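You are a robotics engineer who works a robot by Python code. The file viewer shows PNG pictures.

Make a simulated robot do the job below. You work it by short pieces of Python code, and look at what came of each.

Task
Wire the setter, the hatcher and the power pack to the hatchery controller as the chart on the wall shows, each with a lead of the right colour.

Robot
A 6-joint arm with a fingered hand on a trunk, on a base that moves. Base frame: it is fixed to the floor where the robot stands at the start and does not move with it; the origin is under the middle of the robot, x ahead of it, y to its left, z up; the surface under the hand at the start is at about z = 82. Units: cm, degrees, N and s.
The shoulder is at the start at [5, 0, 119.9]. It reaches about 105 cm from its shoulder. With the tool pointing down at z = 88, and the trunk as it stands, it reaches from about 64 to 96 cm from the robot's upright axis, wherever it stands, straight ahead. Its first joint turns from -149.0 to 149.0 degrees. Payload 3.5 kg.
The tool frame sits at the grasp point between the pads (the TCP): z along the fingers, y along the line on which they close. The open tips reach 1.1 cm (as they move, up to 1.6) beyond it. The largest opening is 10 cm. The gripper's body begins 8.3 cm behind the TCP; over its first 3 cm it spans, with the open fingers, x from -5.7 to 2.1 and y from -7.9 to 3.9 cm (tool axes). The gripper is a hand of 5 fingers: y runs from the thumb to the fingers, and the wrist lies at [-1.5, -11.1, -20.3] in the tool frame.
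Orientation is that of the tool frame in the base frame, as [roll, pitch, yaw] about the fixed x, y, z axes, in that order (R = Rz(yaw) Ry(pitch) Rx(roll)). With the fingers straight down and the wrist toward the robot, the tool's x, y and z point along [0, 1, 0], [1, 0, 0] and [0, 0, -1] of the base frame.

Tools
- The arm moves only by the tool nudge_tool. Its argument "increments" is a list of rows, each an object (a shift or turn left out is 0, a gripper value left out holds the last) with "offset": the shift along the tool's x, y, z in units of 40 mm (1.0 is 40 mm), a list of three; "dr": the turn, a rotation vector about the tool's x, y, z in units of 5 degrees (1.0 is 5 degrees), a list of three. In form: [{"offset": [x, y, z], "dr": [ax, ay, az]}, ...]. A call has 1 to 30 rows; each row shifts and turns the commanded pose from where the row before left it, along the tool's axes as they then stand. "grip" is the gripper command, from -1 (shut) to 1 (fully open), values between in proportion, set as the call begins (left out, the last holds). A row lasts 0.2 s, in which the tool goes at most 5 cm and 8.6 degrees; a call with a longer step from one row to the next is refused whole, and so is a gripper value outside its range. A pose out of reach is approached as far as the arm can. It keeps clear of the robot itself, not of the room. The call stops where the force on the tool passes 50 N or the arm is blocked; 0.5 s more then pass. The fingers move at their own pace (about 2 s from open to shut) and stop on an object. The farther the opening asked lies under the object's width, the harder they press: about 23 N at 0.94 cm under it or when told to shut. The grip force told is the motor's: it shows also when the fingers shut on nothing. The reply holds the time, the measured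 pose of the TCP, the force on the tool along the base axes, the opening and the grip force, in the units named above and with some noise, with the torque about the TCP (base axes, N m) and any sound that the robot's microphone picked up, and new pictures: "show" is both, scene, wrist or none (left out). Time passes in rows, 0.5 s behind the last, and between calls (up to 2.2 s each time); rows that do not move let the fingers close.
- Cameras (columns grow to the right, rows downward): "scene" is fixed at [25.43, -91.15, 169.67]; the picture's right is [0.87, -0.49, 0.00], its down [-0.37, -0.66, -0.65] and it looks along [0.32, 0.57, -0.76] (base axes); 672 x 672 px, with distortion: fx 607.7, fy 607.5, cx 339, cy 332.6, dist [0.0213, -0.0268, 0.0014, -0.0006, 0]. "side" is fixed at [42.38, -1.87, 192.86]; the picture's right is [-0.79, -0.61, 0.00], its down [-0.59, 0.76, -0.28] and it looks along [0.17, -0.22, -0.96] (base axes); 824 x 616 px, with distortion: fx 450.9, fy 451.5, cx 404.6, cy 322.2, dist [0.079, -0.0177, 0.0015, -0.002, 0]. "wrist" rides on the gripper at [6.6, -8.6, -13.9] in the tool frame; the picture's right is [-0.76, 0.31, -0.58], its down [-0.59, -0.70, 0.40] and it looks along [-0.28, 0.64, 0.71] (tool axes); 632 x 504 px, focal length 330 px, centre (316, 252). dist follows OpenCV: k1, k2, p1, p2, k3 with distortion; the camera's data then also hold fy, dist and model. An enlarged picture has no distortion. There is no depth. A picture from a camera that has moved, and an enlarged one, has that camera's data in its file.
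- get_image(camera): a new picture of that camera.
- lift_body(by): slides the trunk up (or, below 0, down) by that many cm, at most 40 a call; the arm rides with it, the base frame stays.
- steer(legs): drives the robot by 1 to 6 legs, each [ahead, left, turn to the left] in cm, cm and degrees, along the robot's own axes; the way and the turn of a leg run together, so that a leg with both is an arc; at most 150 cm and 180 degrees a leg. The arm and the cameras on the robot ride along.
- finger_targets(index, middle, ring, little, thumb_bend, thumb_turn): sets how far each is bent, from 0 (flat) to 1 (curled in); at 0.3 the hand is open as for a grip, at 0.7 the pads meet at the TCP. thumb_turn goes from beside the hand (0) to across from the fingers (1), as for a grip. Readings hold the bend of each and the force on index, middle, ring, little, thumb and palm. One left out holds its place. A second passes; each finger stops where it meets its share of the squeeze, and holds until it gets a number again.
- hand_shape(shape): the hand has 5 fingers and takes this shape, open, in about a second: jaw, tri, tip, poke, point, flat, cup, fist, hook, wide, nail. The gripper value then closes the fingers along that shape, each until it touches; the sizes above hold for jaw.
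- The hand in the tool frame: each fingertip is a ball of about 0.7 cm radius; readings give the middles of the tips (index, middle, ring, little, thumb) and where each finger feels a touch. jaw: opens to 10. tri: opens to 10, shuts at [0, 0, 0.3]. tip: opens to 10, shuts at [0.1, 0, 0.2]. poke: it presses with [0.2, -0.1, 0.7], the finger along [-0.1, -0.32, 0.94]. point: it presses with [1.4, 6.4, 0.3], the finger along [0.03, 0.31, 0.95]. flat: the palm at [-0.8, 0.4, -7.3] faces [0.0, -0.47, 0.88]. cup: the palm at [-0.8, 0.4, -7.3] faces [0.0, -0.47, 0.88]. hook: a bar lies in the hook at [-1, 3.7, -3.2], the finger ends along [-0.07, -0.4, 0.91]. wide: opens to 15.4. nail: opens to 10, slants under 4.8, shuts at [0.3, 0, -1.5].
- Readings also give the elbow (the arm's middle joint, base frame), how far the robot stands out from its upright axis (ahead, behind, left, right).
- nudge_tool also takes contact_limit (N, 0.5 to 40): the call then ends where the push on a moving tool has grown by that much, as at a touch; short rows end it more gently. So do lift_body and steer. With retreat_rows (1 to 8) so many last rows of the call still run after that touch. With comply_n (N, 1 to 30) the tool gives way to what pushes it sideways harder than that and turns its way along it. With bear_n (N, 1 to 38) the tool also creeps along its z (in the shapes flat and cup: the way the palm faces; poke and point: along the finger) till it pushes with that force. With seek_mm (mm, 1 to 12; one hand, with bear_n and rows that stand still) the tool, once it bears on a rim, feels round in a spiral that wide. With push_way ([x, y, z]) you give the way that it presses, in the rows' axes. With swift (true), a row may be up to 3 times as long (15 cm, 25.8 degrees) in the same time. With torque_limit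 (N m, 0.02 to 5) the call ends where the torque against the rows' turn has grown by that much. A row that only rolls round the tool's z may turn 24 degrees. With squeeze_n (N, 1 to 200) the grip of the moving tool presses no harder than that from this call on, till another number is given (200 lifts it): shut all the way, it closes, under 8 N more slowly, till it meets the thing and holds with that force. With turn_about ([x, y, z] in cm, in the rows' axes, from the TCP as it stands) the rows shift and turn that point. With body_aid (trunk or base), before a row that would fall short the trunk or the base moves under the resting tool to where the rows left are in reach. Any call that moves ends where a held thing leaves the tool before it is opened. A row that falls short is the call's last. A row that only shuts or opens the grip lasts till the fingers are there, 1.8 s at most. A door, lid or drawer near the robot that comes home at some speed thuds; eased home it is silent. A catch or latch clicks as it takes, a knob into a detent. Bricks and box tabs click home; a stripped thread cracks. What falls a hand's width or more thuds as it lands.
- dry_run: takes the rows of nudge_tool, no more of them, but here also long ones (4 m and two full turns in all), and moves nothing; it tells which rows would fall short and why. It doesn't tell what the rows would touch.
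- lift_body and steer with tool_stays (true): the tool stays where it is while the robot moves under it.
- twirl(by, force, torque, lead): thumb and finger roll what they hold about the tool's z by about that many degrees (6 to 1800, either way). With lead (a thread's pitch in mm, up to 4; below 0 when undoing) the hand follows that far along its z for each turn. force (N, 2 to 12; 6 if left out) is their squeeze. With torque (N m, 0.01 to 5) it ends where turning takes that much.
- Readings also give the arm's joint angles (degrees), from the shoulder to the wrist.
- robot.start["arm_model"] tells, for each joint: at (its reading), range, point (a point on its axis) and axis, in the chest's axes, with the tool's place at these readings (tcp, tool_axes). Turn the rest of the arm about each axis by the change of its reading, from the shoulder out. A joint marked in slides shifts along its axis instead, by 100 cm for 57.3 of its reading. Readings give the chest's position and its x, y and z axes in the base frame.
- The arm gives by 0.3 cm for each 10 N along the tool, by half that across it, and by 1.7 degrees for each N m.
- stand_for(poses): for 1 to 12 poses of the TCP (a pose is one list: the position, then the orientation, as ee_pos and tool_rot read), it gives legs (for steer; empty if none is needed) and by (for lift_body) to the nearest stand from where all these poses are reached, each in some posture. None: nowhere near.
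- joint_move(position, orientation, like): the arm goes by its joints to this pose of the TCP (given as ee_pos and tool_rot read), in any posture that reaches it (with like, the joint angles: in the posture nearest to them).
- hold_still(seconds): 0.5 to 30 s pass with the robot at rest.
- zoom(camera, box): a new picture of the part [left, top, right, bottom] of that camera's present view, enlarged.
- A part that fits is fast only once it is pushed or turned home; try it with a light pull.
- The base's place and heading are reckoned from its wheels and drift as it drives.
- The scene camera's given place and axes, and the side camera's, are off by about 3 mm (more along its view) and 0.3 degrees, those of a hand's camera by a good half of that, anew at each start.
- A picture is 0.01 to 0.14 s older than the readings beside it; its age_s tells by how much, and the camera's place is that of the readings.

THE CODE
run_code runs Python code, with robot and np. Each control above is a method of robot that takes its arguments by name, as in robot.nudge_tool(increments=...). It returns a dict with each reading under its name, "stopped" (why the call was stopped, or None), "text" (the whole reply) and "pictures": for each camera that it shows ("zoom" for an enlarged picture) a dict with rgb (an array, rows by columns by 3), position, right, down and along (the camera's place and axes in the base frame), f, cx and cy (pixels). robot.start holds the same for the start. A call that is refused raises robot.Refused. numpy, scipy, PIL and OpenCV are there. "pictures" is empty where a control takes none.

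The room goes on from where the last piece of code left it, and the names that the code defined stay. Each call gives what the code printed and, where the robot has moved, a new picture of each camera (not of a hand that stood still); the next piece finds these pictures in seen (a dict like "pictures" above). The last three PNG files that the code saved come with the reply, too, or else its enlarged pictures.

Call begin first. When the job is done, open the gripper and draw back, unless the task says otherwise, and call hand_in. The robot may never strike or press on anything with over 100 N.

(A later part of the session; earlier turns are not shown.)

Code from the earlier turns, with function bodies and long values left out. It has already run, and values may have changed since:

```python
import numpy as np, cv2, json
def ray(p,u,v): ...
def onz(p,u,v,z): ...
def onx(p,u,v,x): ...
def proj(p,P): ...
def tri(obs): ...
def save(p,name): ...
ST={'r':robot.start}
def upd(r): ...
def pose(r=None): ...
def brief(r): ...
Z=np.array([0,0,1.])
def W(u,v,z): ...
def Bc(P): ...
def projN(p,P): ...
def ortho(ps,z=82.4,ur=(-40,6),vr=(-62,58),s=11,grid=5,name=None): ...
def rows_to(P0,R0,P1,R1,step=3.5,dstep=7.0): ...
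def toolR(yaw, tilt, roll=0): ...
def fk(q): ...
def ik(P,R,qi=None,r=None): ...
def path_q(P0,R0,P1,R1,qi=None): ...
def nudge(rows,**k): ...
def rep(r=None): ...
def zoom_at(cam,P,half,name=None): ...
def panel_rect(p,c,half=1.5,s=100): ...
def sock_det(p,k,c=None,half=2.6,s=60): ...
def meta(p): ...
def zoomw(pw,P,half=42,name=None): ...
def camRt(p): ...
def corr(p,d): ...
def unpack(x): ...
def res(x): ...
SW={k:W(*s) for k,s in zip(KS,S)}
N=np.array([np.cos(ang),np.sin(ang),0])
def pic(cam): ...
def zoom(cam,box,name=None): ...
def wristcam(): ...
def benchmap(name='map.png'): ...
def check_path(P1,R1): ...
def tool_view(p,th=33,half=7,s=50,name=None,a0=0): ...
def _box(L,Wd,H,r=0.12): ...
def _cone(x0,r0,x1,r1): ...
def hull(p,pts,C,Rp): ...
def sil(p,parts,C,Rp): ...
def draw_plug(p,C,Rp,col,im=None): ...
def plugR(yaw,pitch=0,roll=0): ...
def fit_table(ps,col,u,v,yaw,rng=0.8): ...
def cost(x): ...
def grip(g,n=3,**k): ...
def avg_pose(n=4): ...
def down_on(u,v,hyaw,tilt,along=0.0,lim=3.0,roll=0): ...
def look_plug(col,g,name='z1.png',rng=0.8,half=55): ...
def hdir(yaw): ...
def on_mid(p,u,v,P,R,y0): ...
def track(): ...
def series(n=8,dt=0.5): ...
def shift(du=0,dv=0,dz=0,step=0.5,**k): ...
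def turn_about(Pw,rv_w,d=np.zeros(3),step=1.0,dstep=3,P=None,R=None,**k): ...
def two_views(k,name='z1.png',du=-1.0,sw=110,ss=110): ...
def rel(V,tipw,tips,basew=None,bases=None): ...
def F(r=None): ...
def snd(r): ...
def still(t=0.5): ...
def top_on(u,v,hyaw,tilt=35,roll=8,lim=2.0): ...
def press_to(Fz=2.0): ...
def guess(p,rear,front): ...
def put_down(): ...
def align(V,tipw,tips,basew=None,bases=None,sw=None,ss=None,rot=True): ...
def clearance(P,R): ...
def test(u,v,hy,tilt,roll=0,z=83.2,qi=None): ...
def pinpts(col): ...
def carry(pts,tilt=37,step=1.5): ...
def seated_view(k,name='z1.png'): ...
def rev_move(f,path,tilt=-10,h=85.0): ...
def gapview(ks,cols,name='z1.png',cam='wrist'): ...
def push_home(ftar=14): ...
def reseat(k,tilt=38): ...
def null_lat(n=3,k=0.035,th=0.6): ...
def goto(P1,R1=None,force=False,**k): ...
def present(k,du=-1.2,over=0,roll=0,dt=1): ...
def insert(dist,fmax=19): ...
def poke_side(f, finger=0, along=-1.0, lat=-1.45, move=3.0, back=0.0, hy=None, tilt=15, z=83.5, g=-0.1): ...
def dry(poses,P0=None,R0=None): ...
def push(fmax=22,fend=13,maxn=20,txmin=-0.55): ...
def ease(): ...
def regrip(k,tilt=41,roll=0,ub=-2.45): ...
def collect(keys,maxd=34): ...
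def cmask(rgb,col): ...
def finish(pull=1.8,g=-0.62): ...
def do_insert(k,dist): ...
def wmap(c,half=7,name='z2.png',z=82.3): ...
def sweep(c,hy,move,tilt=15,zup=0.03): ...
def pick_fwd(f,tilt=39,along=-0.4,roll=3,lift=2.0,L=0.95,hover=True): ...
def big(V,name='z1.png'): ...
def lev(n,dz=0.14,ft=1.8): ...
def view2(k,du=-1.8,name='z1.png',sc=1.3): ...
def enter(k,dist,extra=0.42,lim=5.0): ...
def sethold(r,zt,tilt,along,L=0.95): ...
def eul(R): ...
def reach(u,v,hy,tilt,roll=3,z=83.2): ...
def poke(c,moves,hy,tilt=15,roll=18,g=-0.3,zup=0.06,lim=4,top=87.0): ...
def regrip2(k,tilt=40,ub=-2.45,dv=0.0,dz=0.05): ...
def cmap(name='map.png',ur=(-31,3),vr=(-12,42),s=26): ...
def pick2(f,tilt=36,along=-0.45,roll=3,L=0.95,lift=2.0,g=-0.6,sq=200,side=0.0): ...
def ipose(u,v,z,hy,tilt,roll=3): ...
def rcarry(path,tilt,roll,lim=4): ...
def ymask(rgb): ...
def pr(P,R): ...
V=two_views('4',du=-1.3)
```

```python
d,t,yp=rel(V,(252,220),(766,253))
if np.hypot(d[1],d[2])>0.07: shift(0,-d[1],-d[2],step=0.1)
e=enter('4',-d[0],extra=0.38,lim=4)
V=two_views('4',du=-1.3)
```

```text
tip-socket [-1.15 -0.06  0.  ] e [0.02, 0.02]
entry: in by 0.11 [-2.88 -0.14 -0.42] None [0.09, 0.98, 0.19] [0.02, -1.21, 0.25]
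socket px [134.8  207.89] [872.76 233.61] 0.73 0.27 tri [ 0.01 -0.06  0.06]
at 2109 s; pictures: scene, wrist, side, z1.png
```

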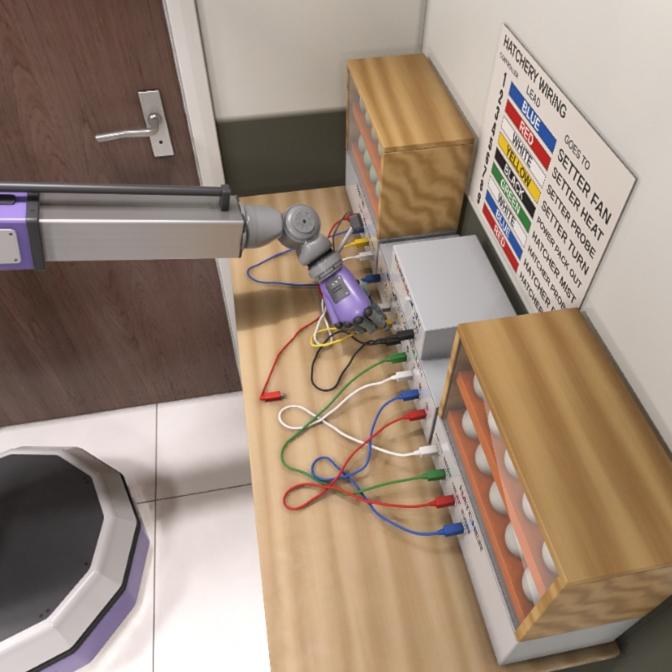

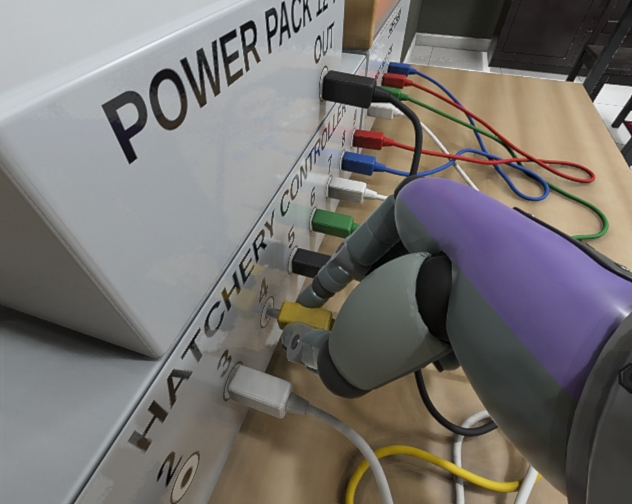

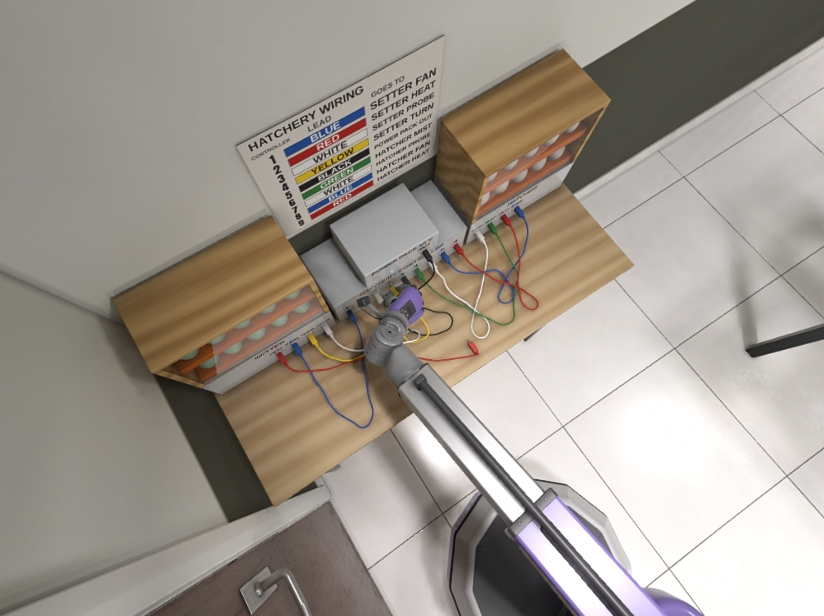

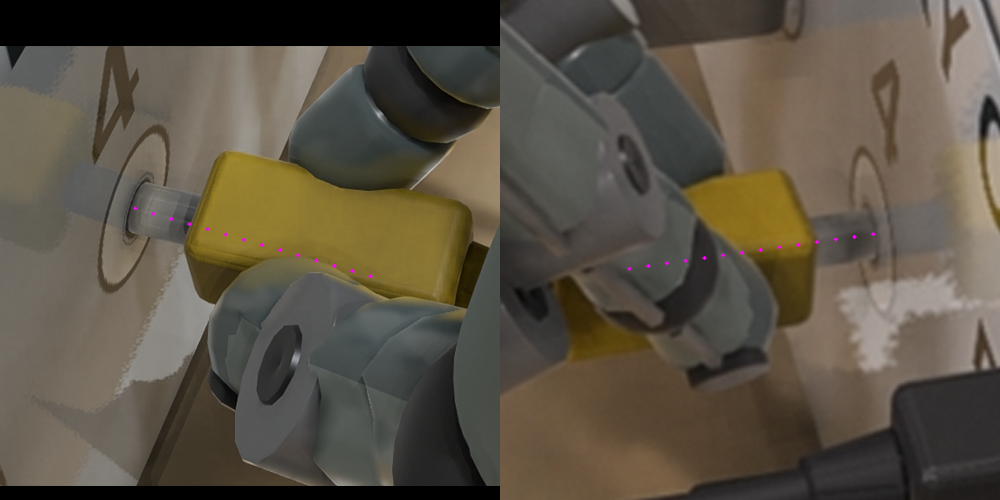

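```python
ok=push(fmax=17,txmin=-0.6); print('snap',ok)
V=two_views('4',du=-1.3)
```

```text
-2.14/-4.3/-0.05 | -2.11/-6.6/-0.13 | -2.08/-9.3/-0.08 | -1.99/-10.6/-0.14 | -1.94/-13.8/-0.14 | -1.91/-17.7/-0.14 [-17.71   0.75   0.67]
snap False
socket px [126.2  205.83] [872.16 233.76] 0.61 0.42 tri [ 0.05 -0.05  0.06]
at 2116 s; pictures: scene, wrist, side, z1.png
```

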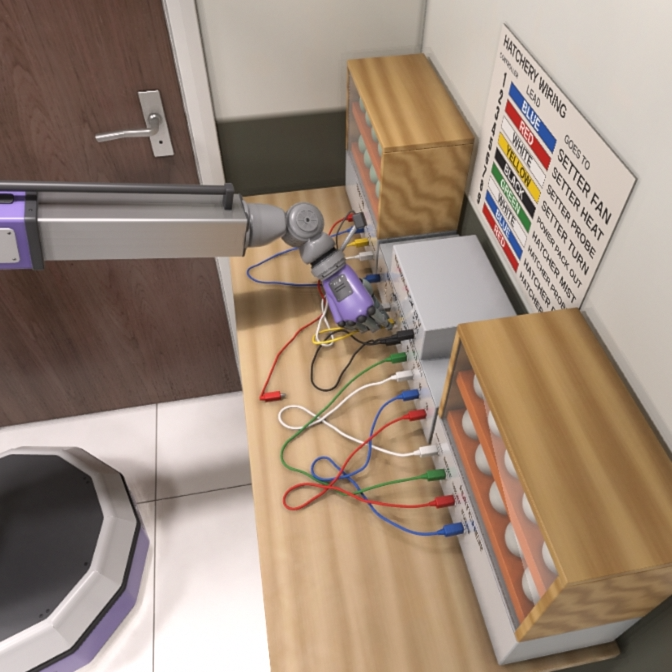

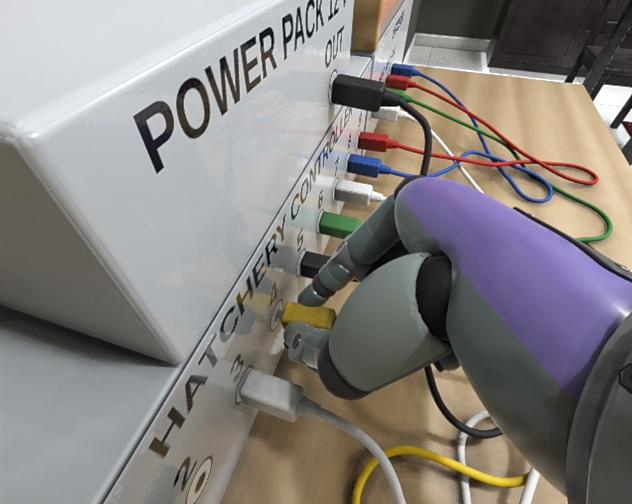

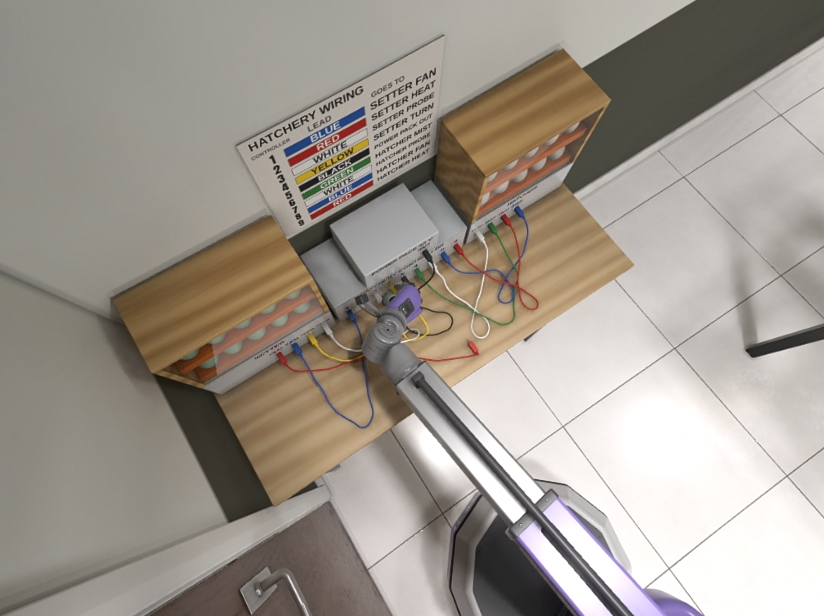

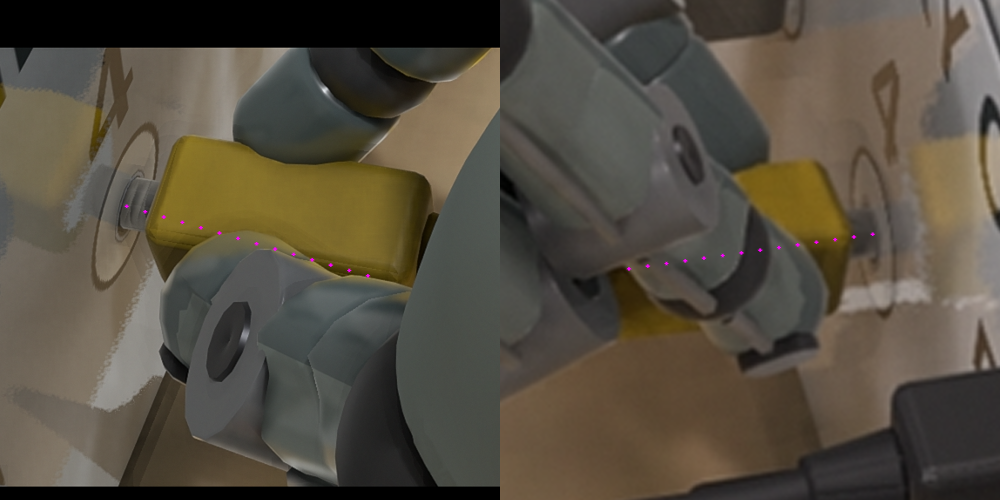

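```python
ease(); regrip2('4',ub=-2.3)
V=two_views('4',du=-1.3,name='z2.png')
ok=push(fmax=17,txmin=-0.6); print('snap',ok)
V=two_views('4',du=-1.3)
```

```text
eased [ 1.07  2.62 -0.35] [0.24 0.32 0.22]
None
t=2132 uvz [-2.46  4.07 86.64] yaw -0.2 tilt 40.0 F [-0.29 -0.23  0.46] gap 0.78 ff [21.5, 0.0, 0.0, 0.1, 21.7, 0.1] q [12.1, 75.7, 0.0, 15.4, -53.5, -54.6, 134.8] 
[0.16, 1.45, 0.31] [0.0, -0.7, 0.28] [[0.1, 1.02, 0.26], None, None, None, [0.04, -0.29, 0.22]]
[-0.18  0.23  0.42]
socket px [129.34 203.7 ] [872.14 232.87] 0.56 0.26 tri [ 0.03 -0.1   0.14]
-2.50/-2.3/-0.16 | -2.46/-5.0/-0.32 | -2.28/-7.5/-0.32 | -2.23/-11.0/-0.32 | -2.05/-13.3/-0.38 | -1.88/-13.7/-0.54 | -1.93/-16.5/-0.54 | -1.84/-16.3/-0.63 [-16.27  -0.57  -0.62]
snap False
socket px [135.97 200.91] [872.3  233.14] 0.66 0.29 tri [-0.01 -0.14  0.16]
at 2142 s; pictures: scene, wrist, side, z2.png, z1.png
```

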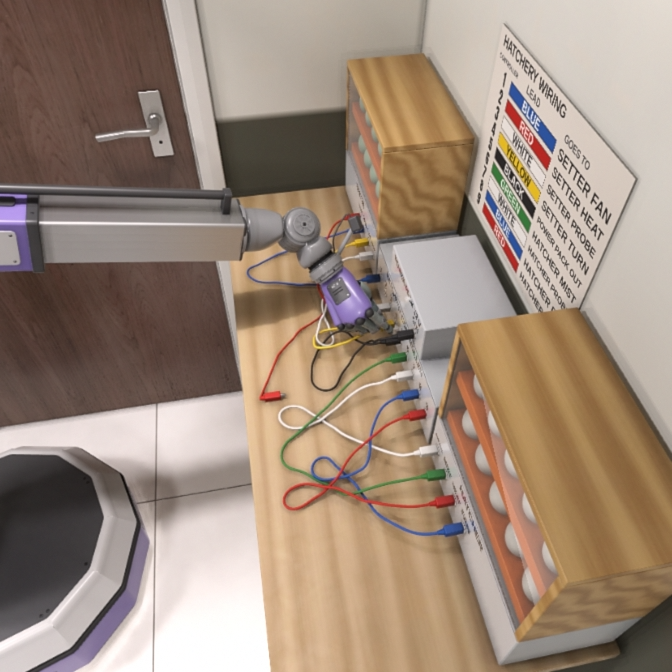

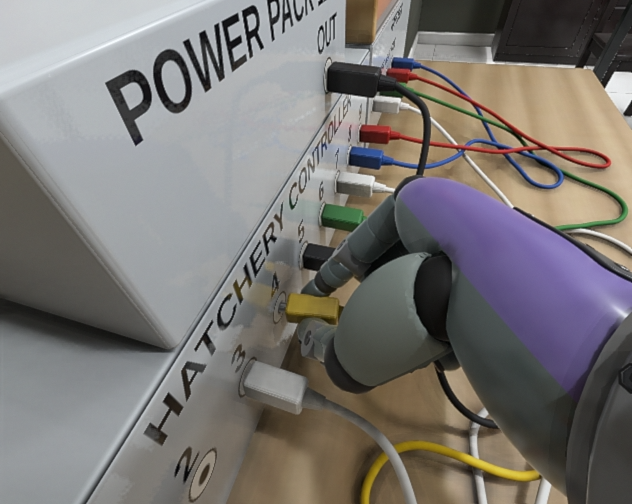

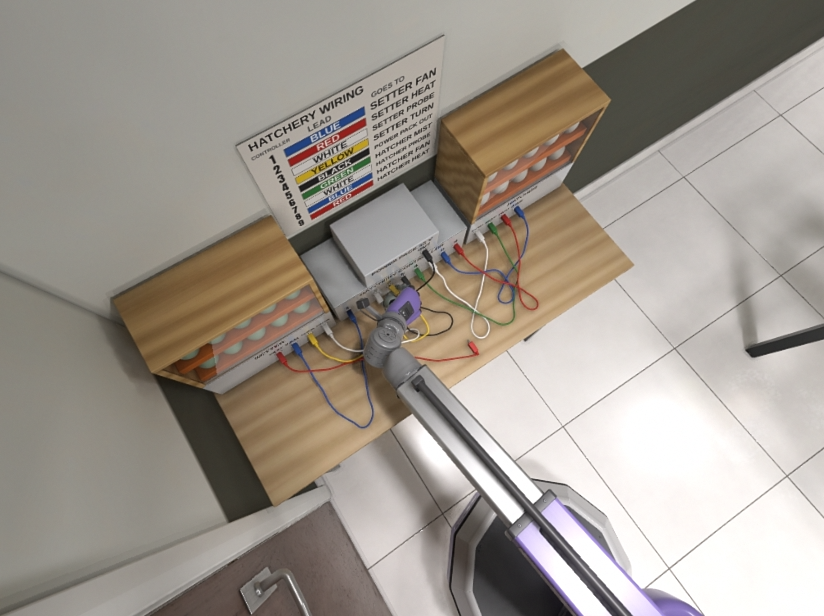

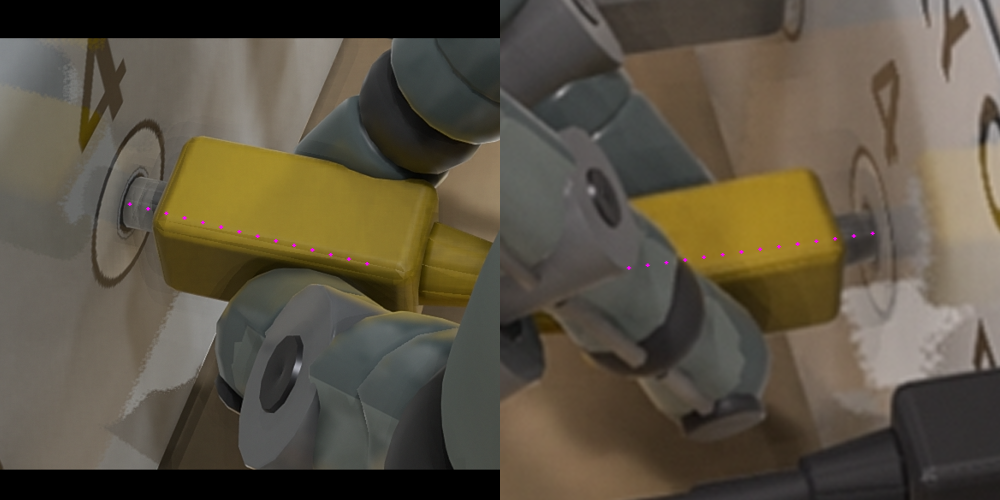

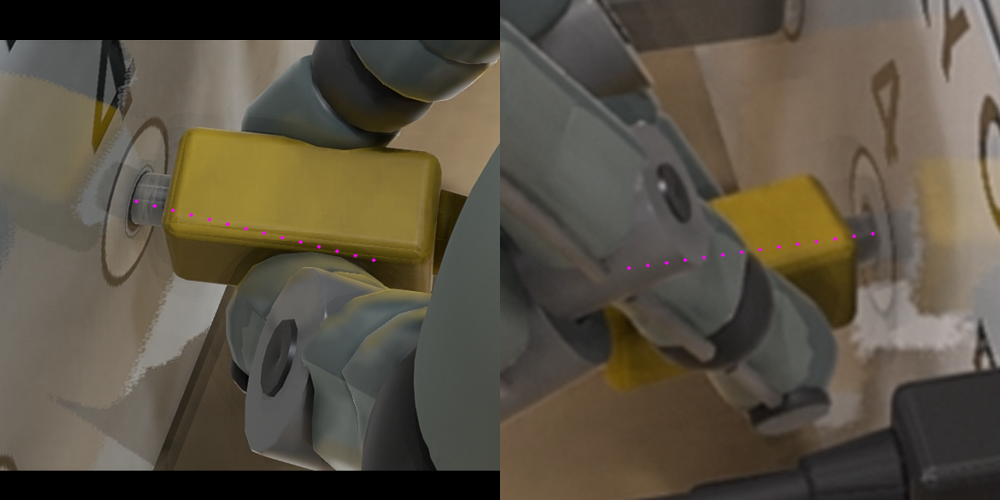

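```python
ease(); regrip2('4',ub=-2.2,dv=0.1,dz=0.1)
V=two_views('4',du=-1.3)
```

```text
eased [0.18 0.07 0.18] [0.18 0.07 0.18]
None
t=2157 uvz [-2.45  4.17 86.82] yaw -0.2 tilt 39.8 F [-0.1  -0.68  0.5 ] gap 0.87 ff [21.2, 0.0, 0.0, 0.1, 21.4, 0.1] q [11.9, 75.8, 0.0, 15.5, -53.8, -54.9, 134.7] 
[0.09, 1.55, 0.27] [0.03, -0.46, 0.1] [[0.01, 1.14, 0.28], None, None, None, [0.11, -0.16, 0.22]]
[0.56 0.16 0.46]
socket px [128.36 211.53] [872.08 232.63] 0.61 0.25 tri [ 0.04 -0.04  0.07]
at 2157 s; pictures: scene, wrist, side, z1.png
```

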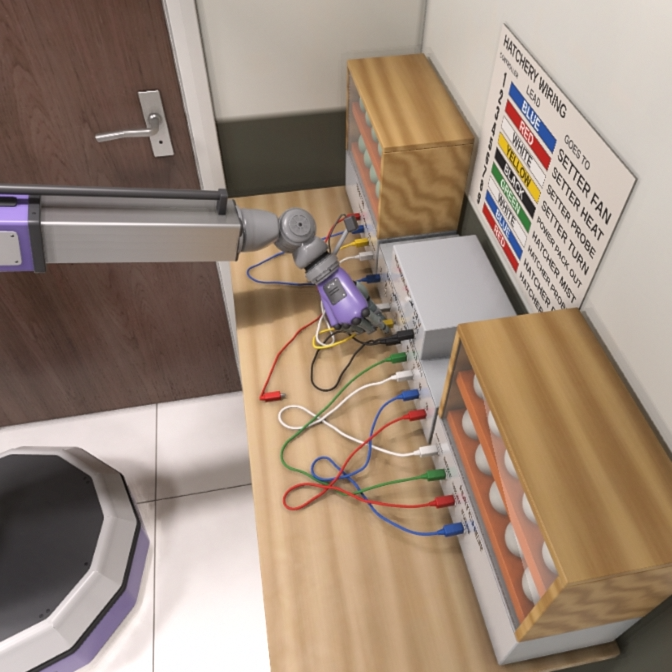

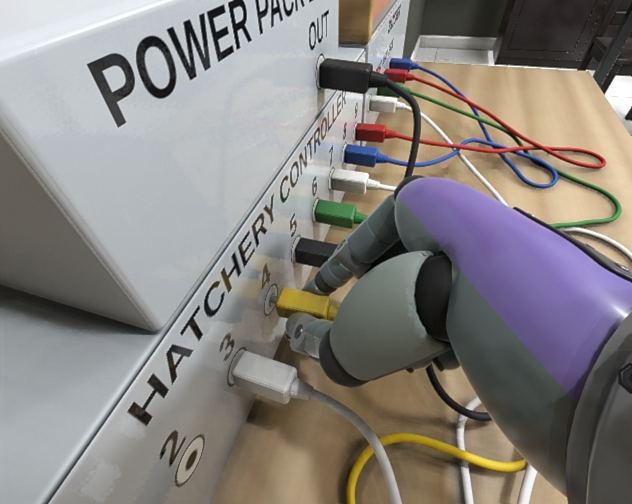

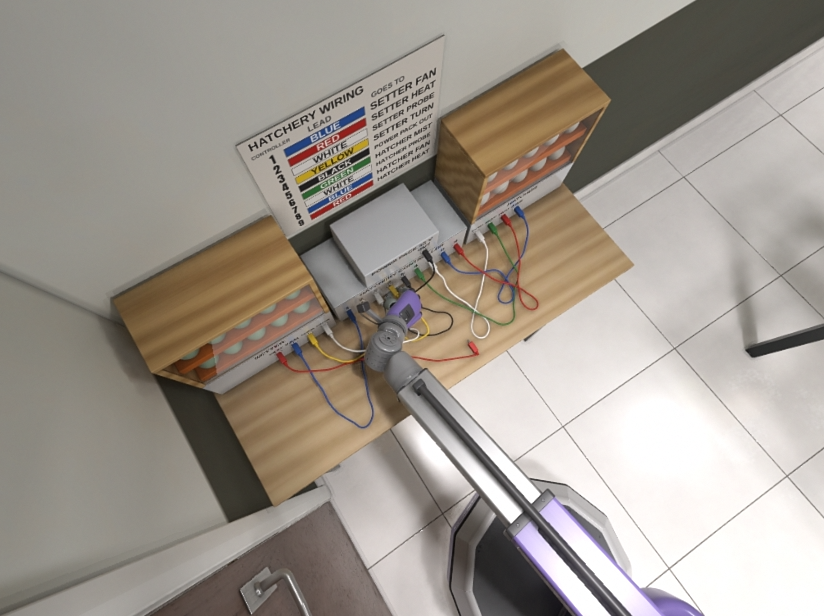

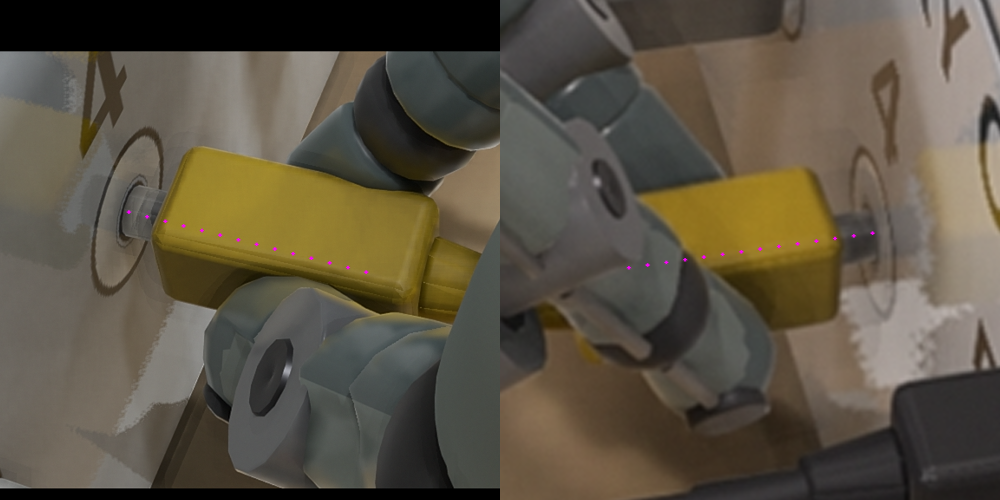

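```python
def push2(fmax=17,fend=13,maxn=20,txmin=-0.6,kv=0.18,kz=0.0,ff=0.025):
    ok=False;log=[]
    for i in range(maxn):
        f=F();e=f[1:]-np.array([kv,kz])*f[0]
        lat=np.clip(e*0.025,-0.06,0.06)
        r=shift(du=0.17,dv=float(lat[0]+ff*np.sign(kv)),dz=float(lat[1]),step=0.1);s=snd(r);r=still();s+=snd(r)
        tx=r['fingertips'][4][0]-r['fingertips'][0][0]
        log.append('%.2f/%s/%.2f'%(Bc(pose()[0])[0],np.round(F(),1),tx)+(' '+str(s) if s else ''))
        ok=ok or any('snap' in x for x in s)
        if ok and F()[0]<-fend: break
        if F()[0]<-fmax or tx<txmin: break
    print('\n'.join(log));return ok
ok=push2(); print('snap',ok)
V=two_views('4',du=-1.3)
```

```text
-2.35/[-2.2 -0.7  0.4]/-0.06
-2.33/[-7.3 -0.1 -0.1]/-0.20
-2.26/[-10.1  -1.    0.2]/-0.08
-2.20/[-12.1  -1.5  -0.2]/-0.09
-2.01/[-9.3 -1.   0. ]/-0.05 ['heard: snap']
-1.90/[-10.6  -1.1   0.1]/-0.15
-1.72/[-13.2  -2.1  -0.3]/-0.18
snap True
socket px [141.69 233.86] [870.78 275.35] 0.18 0.24 tri [ 0.01 -0.15 -0.49]
at 2166 s; pictures: scene, wrist, side, z1.png
```

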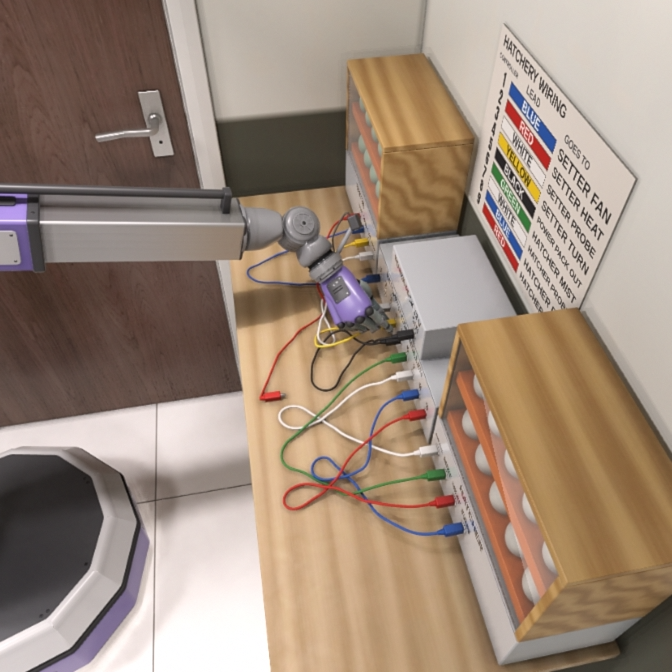

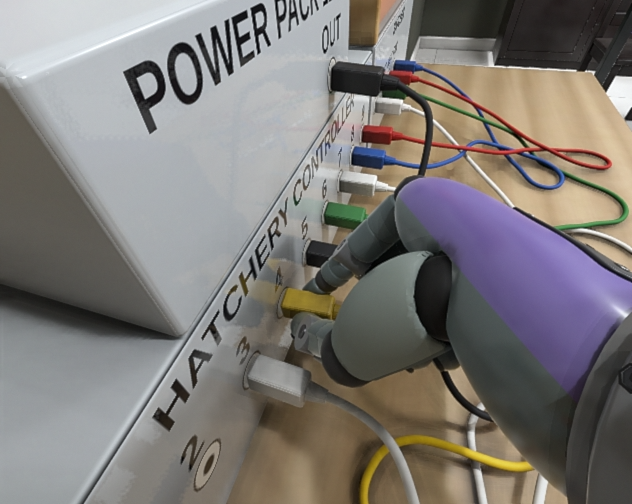

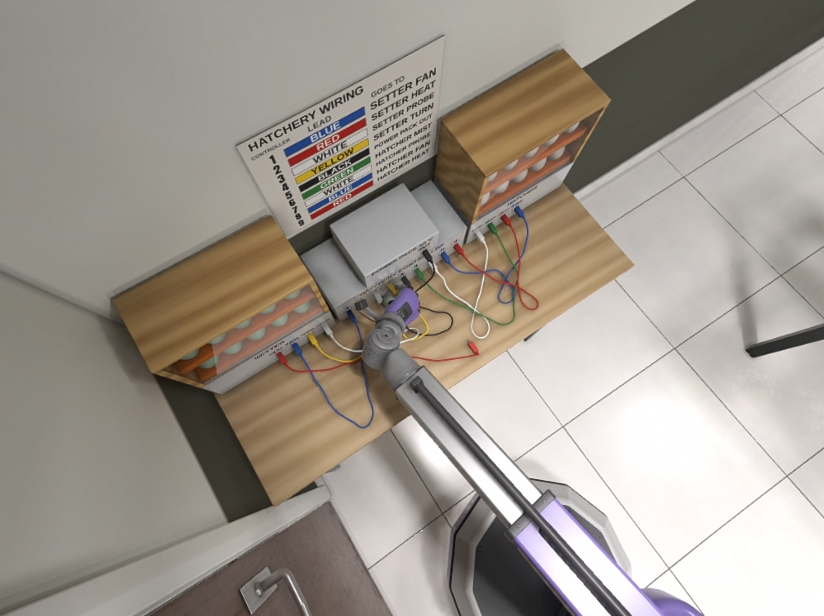

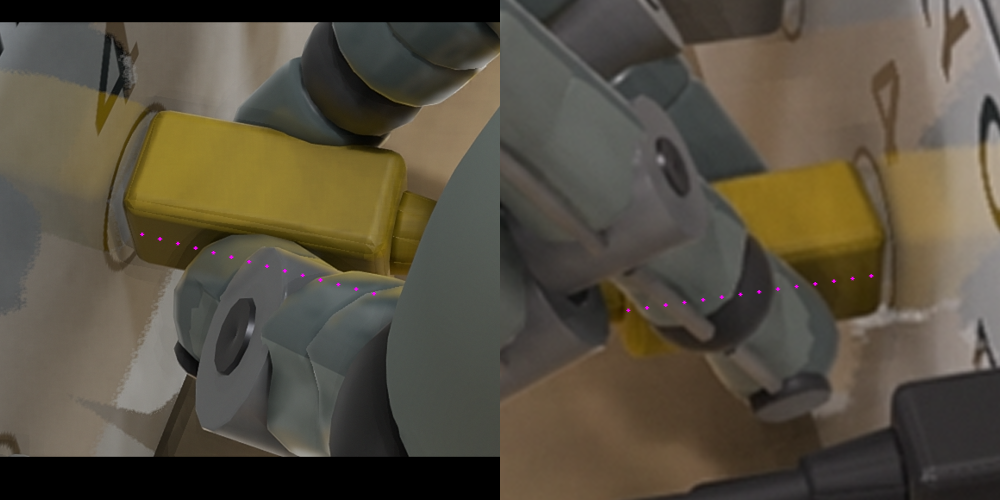

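```python
finish(pull=1.5)
goto(W(-12,6,95),toolR(5,33,0),step=1.5); still(0.5)
zoom('scene',[230,240,430,440],'z2.png')
goto(W(-24,-7.5,91),toolR(25,25,3),step=2.0); still(0.8)
f,fill,im=look_plug('red',(-24,-5.4,5),rng=1.2)
wmap((-23,-5),half=7,name='z3.png');
```

```text
pull [(-1.78, -7.6), (-1.86, -2.4), (-1.89, -0.6), (-1.89, 0.3), (-1.9, 2.3)]
rest F [ 1.36 -1.47 -0.14]
[] [1.5, 0.0, 0.0, 0.1, 1.2, 0.0] 1.56
[0.0, 0.0, 0.1, 0.0, 0.0, 0.0] []
t=2180 uvz [-4.67  4.45 91.35] yaw 0.1 tilt 40.1 F [ 0.01  0.04 -0.26] gap 2.59 ff [0.1, 0.0, 0.1, 0.0, 0.0, 0.0] q [11.5, 78.8, 0.0, 13.6, -52.5, -56.7, 132.1] 
plug red [-23.89  -5.37  -0.6 ] fill 0.97
at 2186 s; pictures: scene, wrist, side, z2.png, z1.png, z3.png
```

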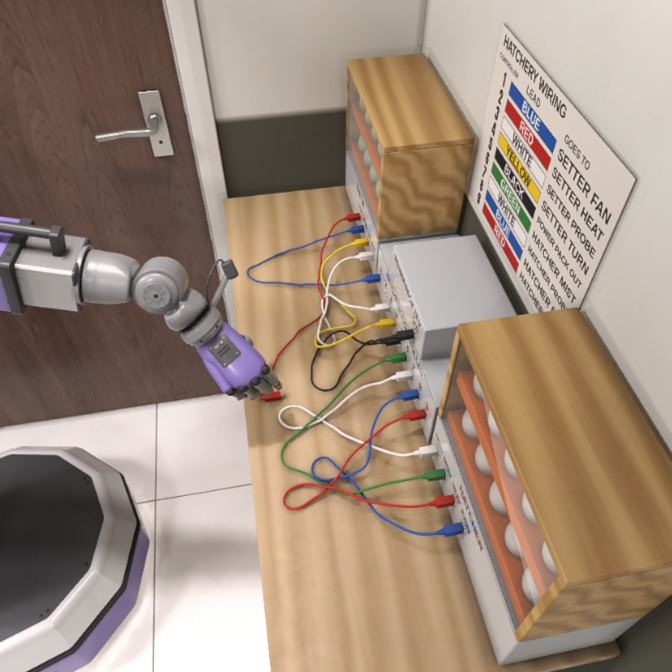

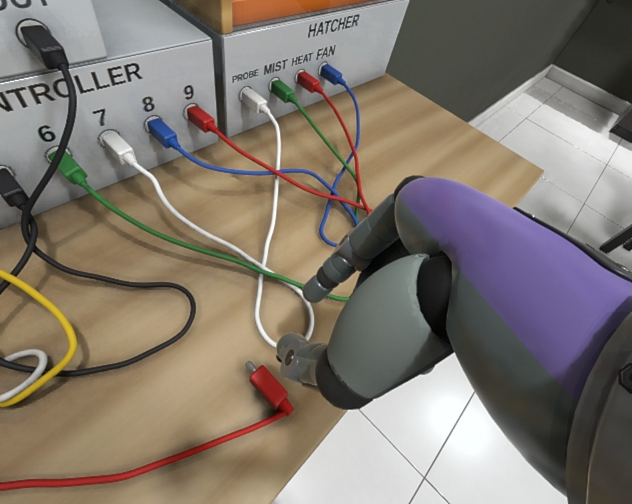

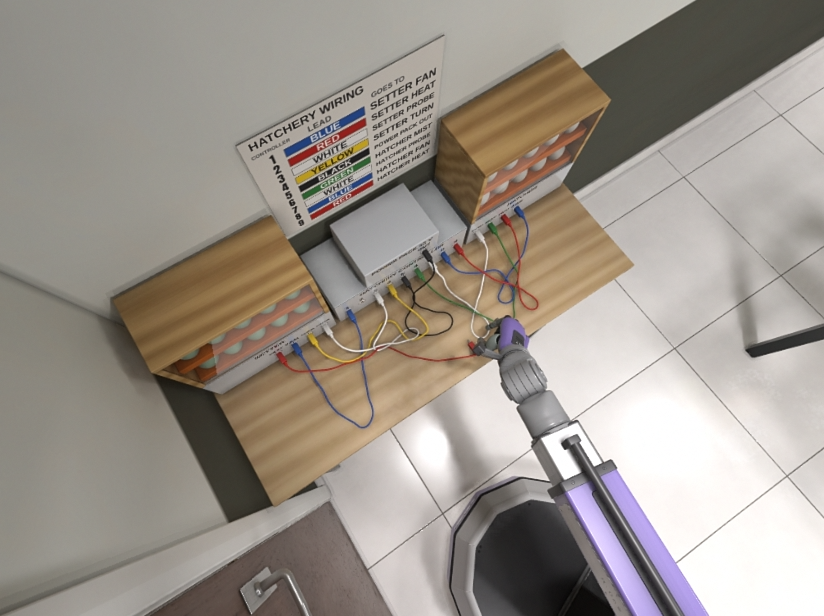

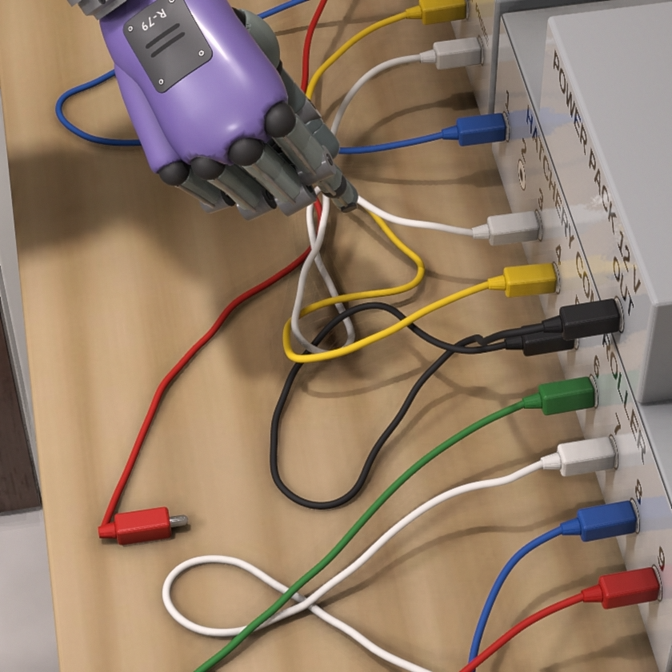

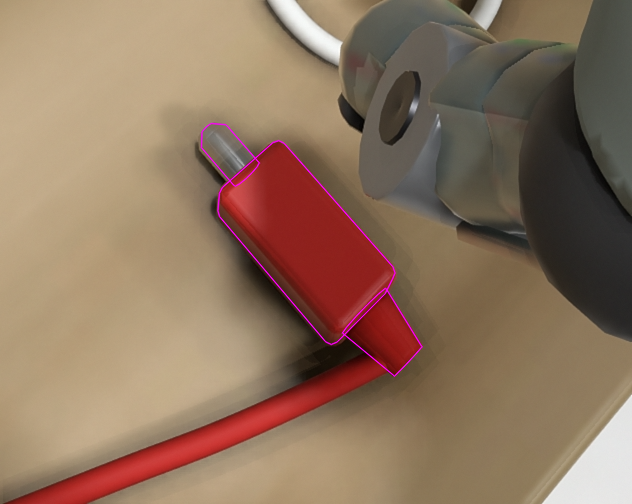

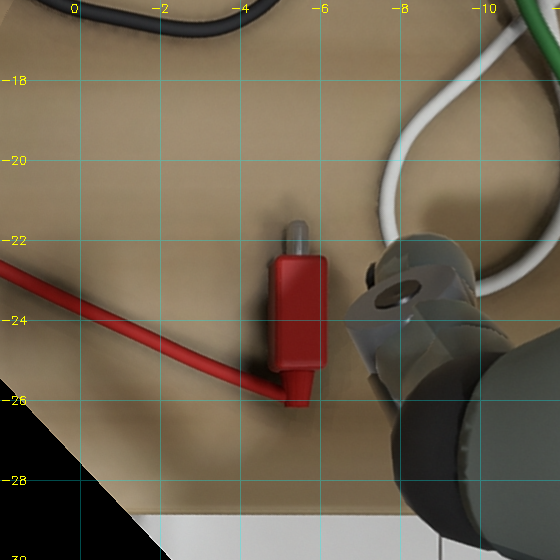

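```python
def pick3(f,tilt=36,along=-0.45,roll=3,L=0.95,lift=2.0,g=-0.6,sq=200):
    hy=f[2];R=toolR(hy,tilt,roll);c=np.array(f[:2])
    Pg=W(c[0],c[1],0)+hdir(hy)*(along-0.22)
    grip(g,n=3);goto(Pg+Z*87,R)
    down_on(c[0],c[1],hy,tilt,along=along,roll=roll);still()
    for i in range(5):
        if F()[2]>1.2: break
        shift(dz=-0.06,step=0.06);still()
    zt=Bc(avg_pose(2)[0])[2];print('z %.2f'%zt,F(),ST['r'].get('touch'))
    assert zt<83.3
    r=grip(-1,n=7,squeeze_n=sq);rep();print(r['fingertips'][0],r['fingertips'][4],r.get('touch'))
    assert min(r['finger forces'][0],r['finger forces'][4])>3
    sethold(r,min(zt,Bc(pose()[0])[2]),tilt,along,L)
    shift(dz=lift,step=0.6);rep()
    save(zoomw(wristcam(),pose()[0],60)['rgb'],'z1.png')
pick3((-23.89,-5.37,-0.3),along=-0.33,g=-0.63)
zoom_at('scene',pose()[0],60,'z2.png');
```

```text
STOP stopped in row 10: the force on the tool changed by as much as was asked; the commanded pose now lies on the row's line, as far along as the tool got
t=2195 uvz [-24.45  -5.31  83.08] yaw -0.2 tilt 36.2 F [ 0.06 -0.19 -0.1 ] gap 2.34 ff [10.2, 0.0, 0.0, 0.1, 10.2, 0.0] q [20.9, 68.0, 0.0, 4.1, -51.0, -44.6, 131.5] stopped in row 10: the force on the tool changed by as much as was asked; the commanded pose now lies on the row's line, as far along as the tool got
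err [-0.02  0.06] touch [[0.19, 0.88, 0.15], None, None, None, [0.04, -0.3, 0.08]]
z 83.08 [0.37 0.4  1.5 ] [[-0.24, 1.47, 0.77], None, None, None, [0.13, -0.43, 0.19]]
t=2200 uvz [-24.44  -5.35  83.08] yaw -0.2 tilt 36.3 F [-0.15 -0.06  1.33] gap 0.87 ff [9.7, 0.1, 0.1, 0.0, 11.3, 0.1] q [21.0, 68.0, 0.0, 4.1, -51.0, -44.5, 131.4] 
[0.21, 1.24, 0.33] [-0.03, -0.92, 0.17] [[0.09, 0.85, 0.25], None, None, None, [-0.02, -0.44, 0.22]]
t=2201 uvz [-24.28  -5.43  84.95] yaw -0.1 tilt 36.2 F [-0.03 -1.17 -0.2 ] gap 0.86 ff [9.6, 0.0, 0.0, 0.0, 9.6, 0.0] q [20.9, 69.8, 0.0, 3.8, -49.6, -45.7, 129.5]
at 2201 s; pictures: scene, wrist, side, z1.png, z2.png
```

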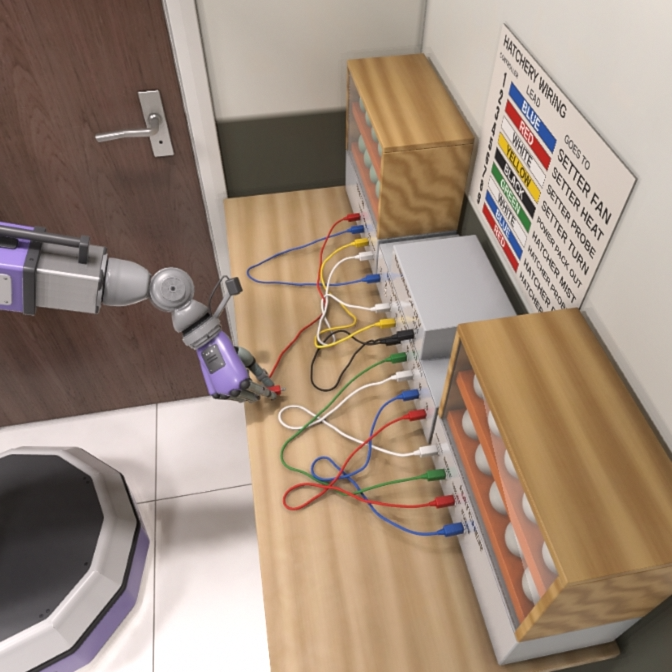

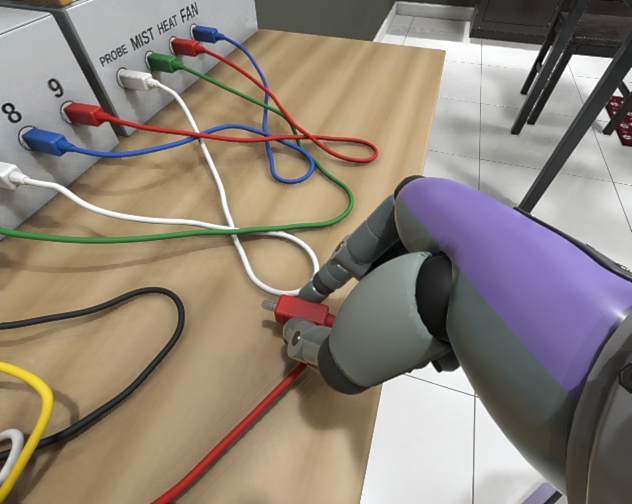

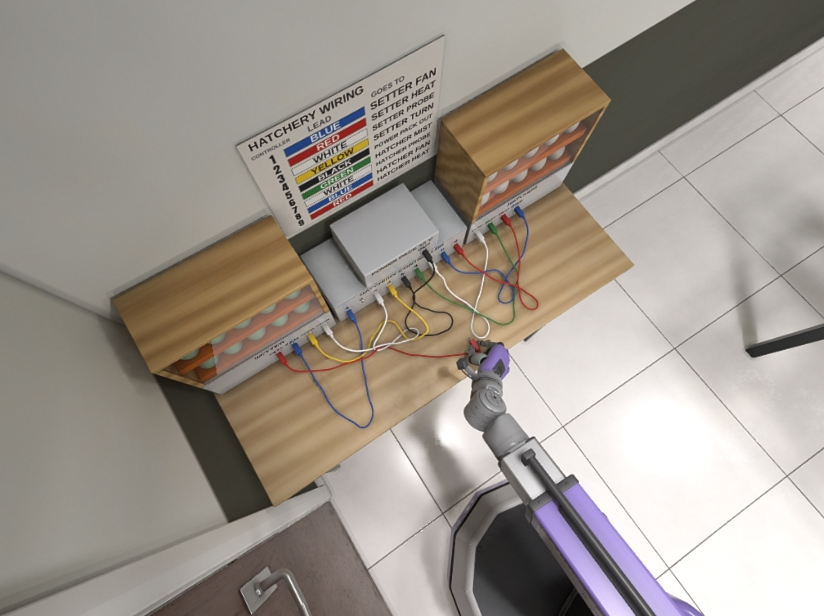

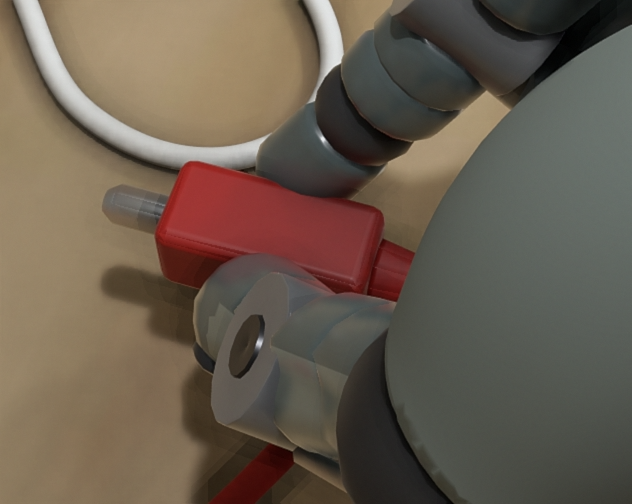

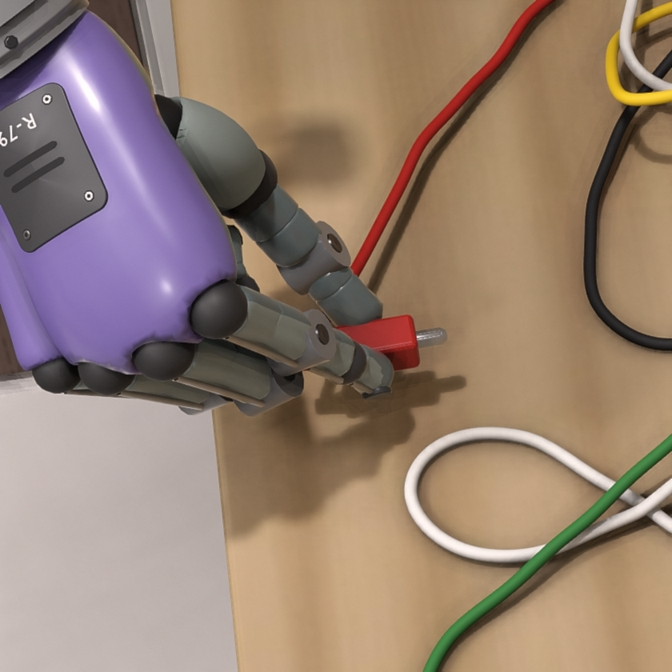

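```python
rcarry([(-22.5,-1.5,89,0),(-18,4,93.5,0),(-13,10,95,0)],36,1)
zoom('scene',[230,220,430,420],'z1.png')
```

```text
t=2204 uvz [-22.6   -1.51  89.  ] yaw -0.3 tilt 35.7 F [ 0.05 -0.24 -0.22] gap 0.88 ff [9.4, 0.0, 0.0, 0.0, 9.4, 0.1] q [15.9, 74.3, 0.0, 4.2, -49.8, -53.2, 129.1] 
t=2209 uvz [-17.91   4.14  93.54] yaw 0.2 tilt 36.0 F [-0.03 -0.15 -0.42] gap 0.79 ff [9.3, 0.0, 0.0, 0.1, 9.2, 0.1] q [10.6, 79.5, 0.0, 6.4, -48.9, -60.1, 128.4] 
t=2213 uvz [-13.17  10.18  95.  ] yaw -0.1 tilt 35.9 F [-0.18  0.23 -0.19] gap 0.87 ff [9.9, 0.0, 0.1, 0.1, 10.1, 0.0] q [6.0, 81.8, 0.0, 9.5, -48.4, -65.0, 129.9]
at 2213 s; pictures: scene, wrist, side, z1.png
```

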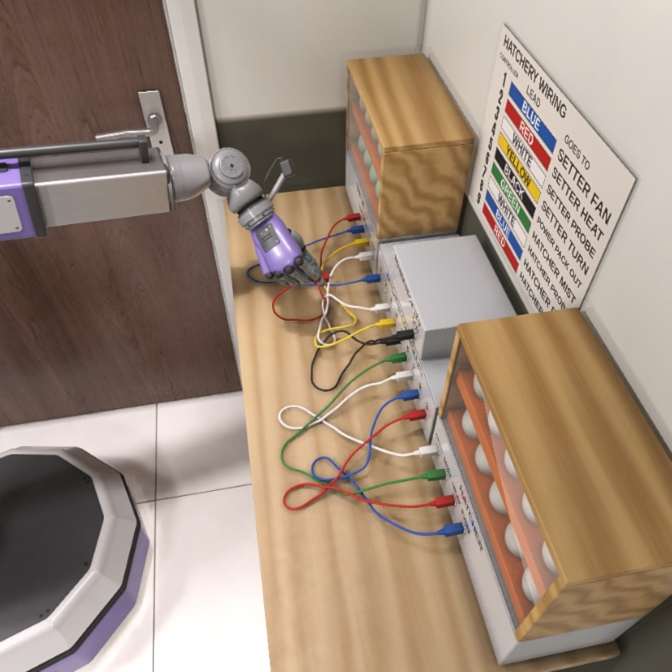

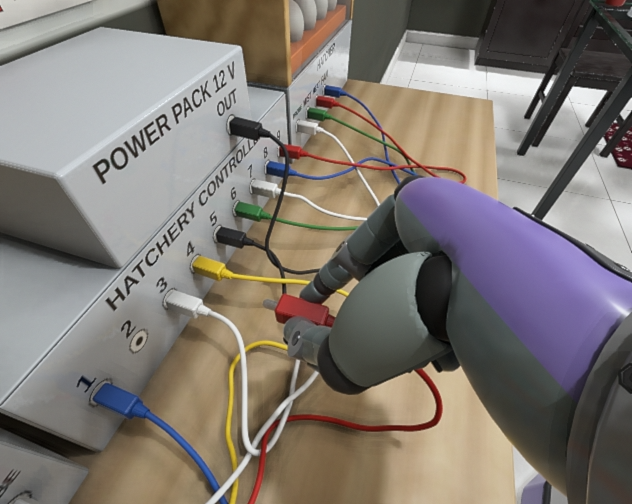

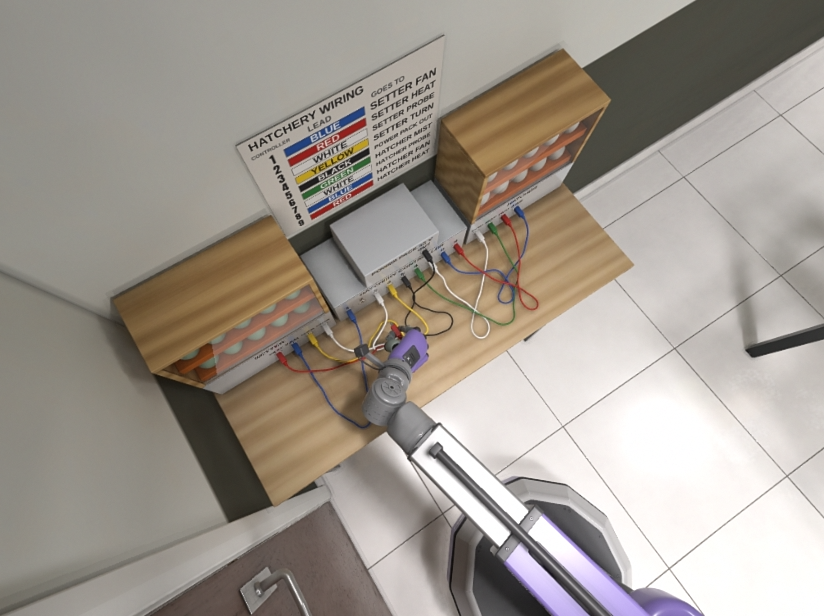

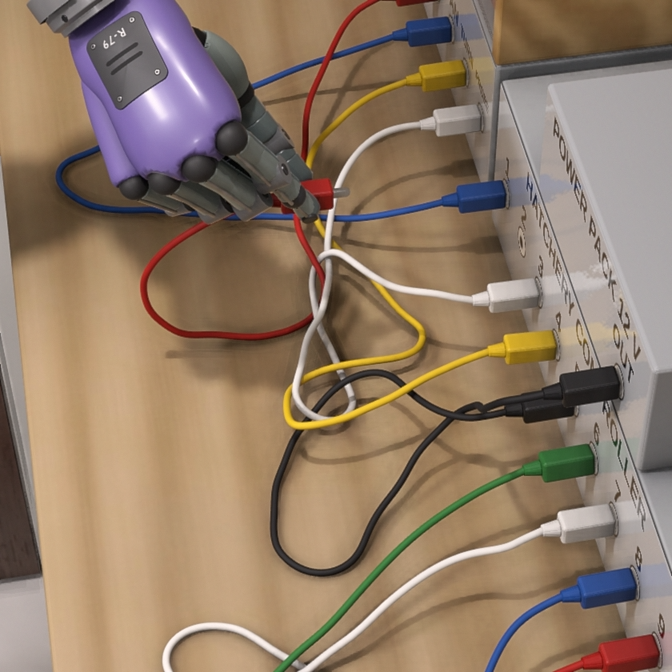

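```python
print(clearance(SW['2']-N*1.6,toolR(0,37,0)),clearance(SW['2']-N*1.6,toolR(0,40,0)))
rcarry([(-8.5,12.2,92,0),(-6,12.2,89,0)],36,1)
V=present('2')
```

```text
('thumb', 2.6) ('thumb', 2.9)
t=2217 uvz [-8.34 11.9  92.1 ] yaw 0.0 tilt 36.1 F [0.13 0.08 0.12] gap 0.84 ff [9.6, 0.1, 0.0, 0.1, 9.7, 0.0] q [5.5, 80.2, 0.0, 12.6, -48.7, -64.2, 131.7] 
t=2219 uvz [-6.27 12.17 89.01] yaw 0.0 tilt 35.8 F [-0.06  0.04 -0.21] gap 0.84 ff [9.8, 0.1, 0.1, 0.0, 9.7, 0.1] q [5.5, 78.1, 0.0, 14.2, -49.9, -63.0, 133.2] 
t=2224 uvz [-4.13 12.18 87.07] yaw 0.1 tilt 37.0 F [-0.06 -0.01  0.02] gap 0.86 ff [9.4, 0.1, 0.2, 0.1, 9.3, 0.1] q [5.7, 76.6, 0.0, 15.5, -51.7, -61.4, 135.5] 
socket px [134.11 199.14] [872.54 233.28] 0.84 0.82 tri [ 0.02 -0.12  0.15]
at 2224 s; pictures: scene, wrist, side, z1.png
```

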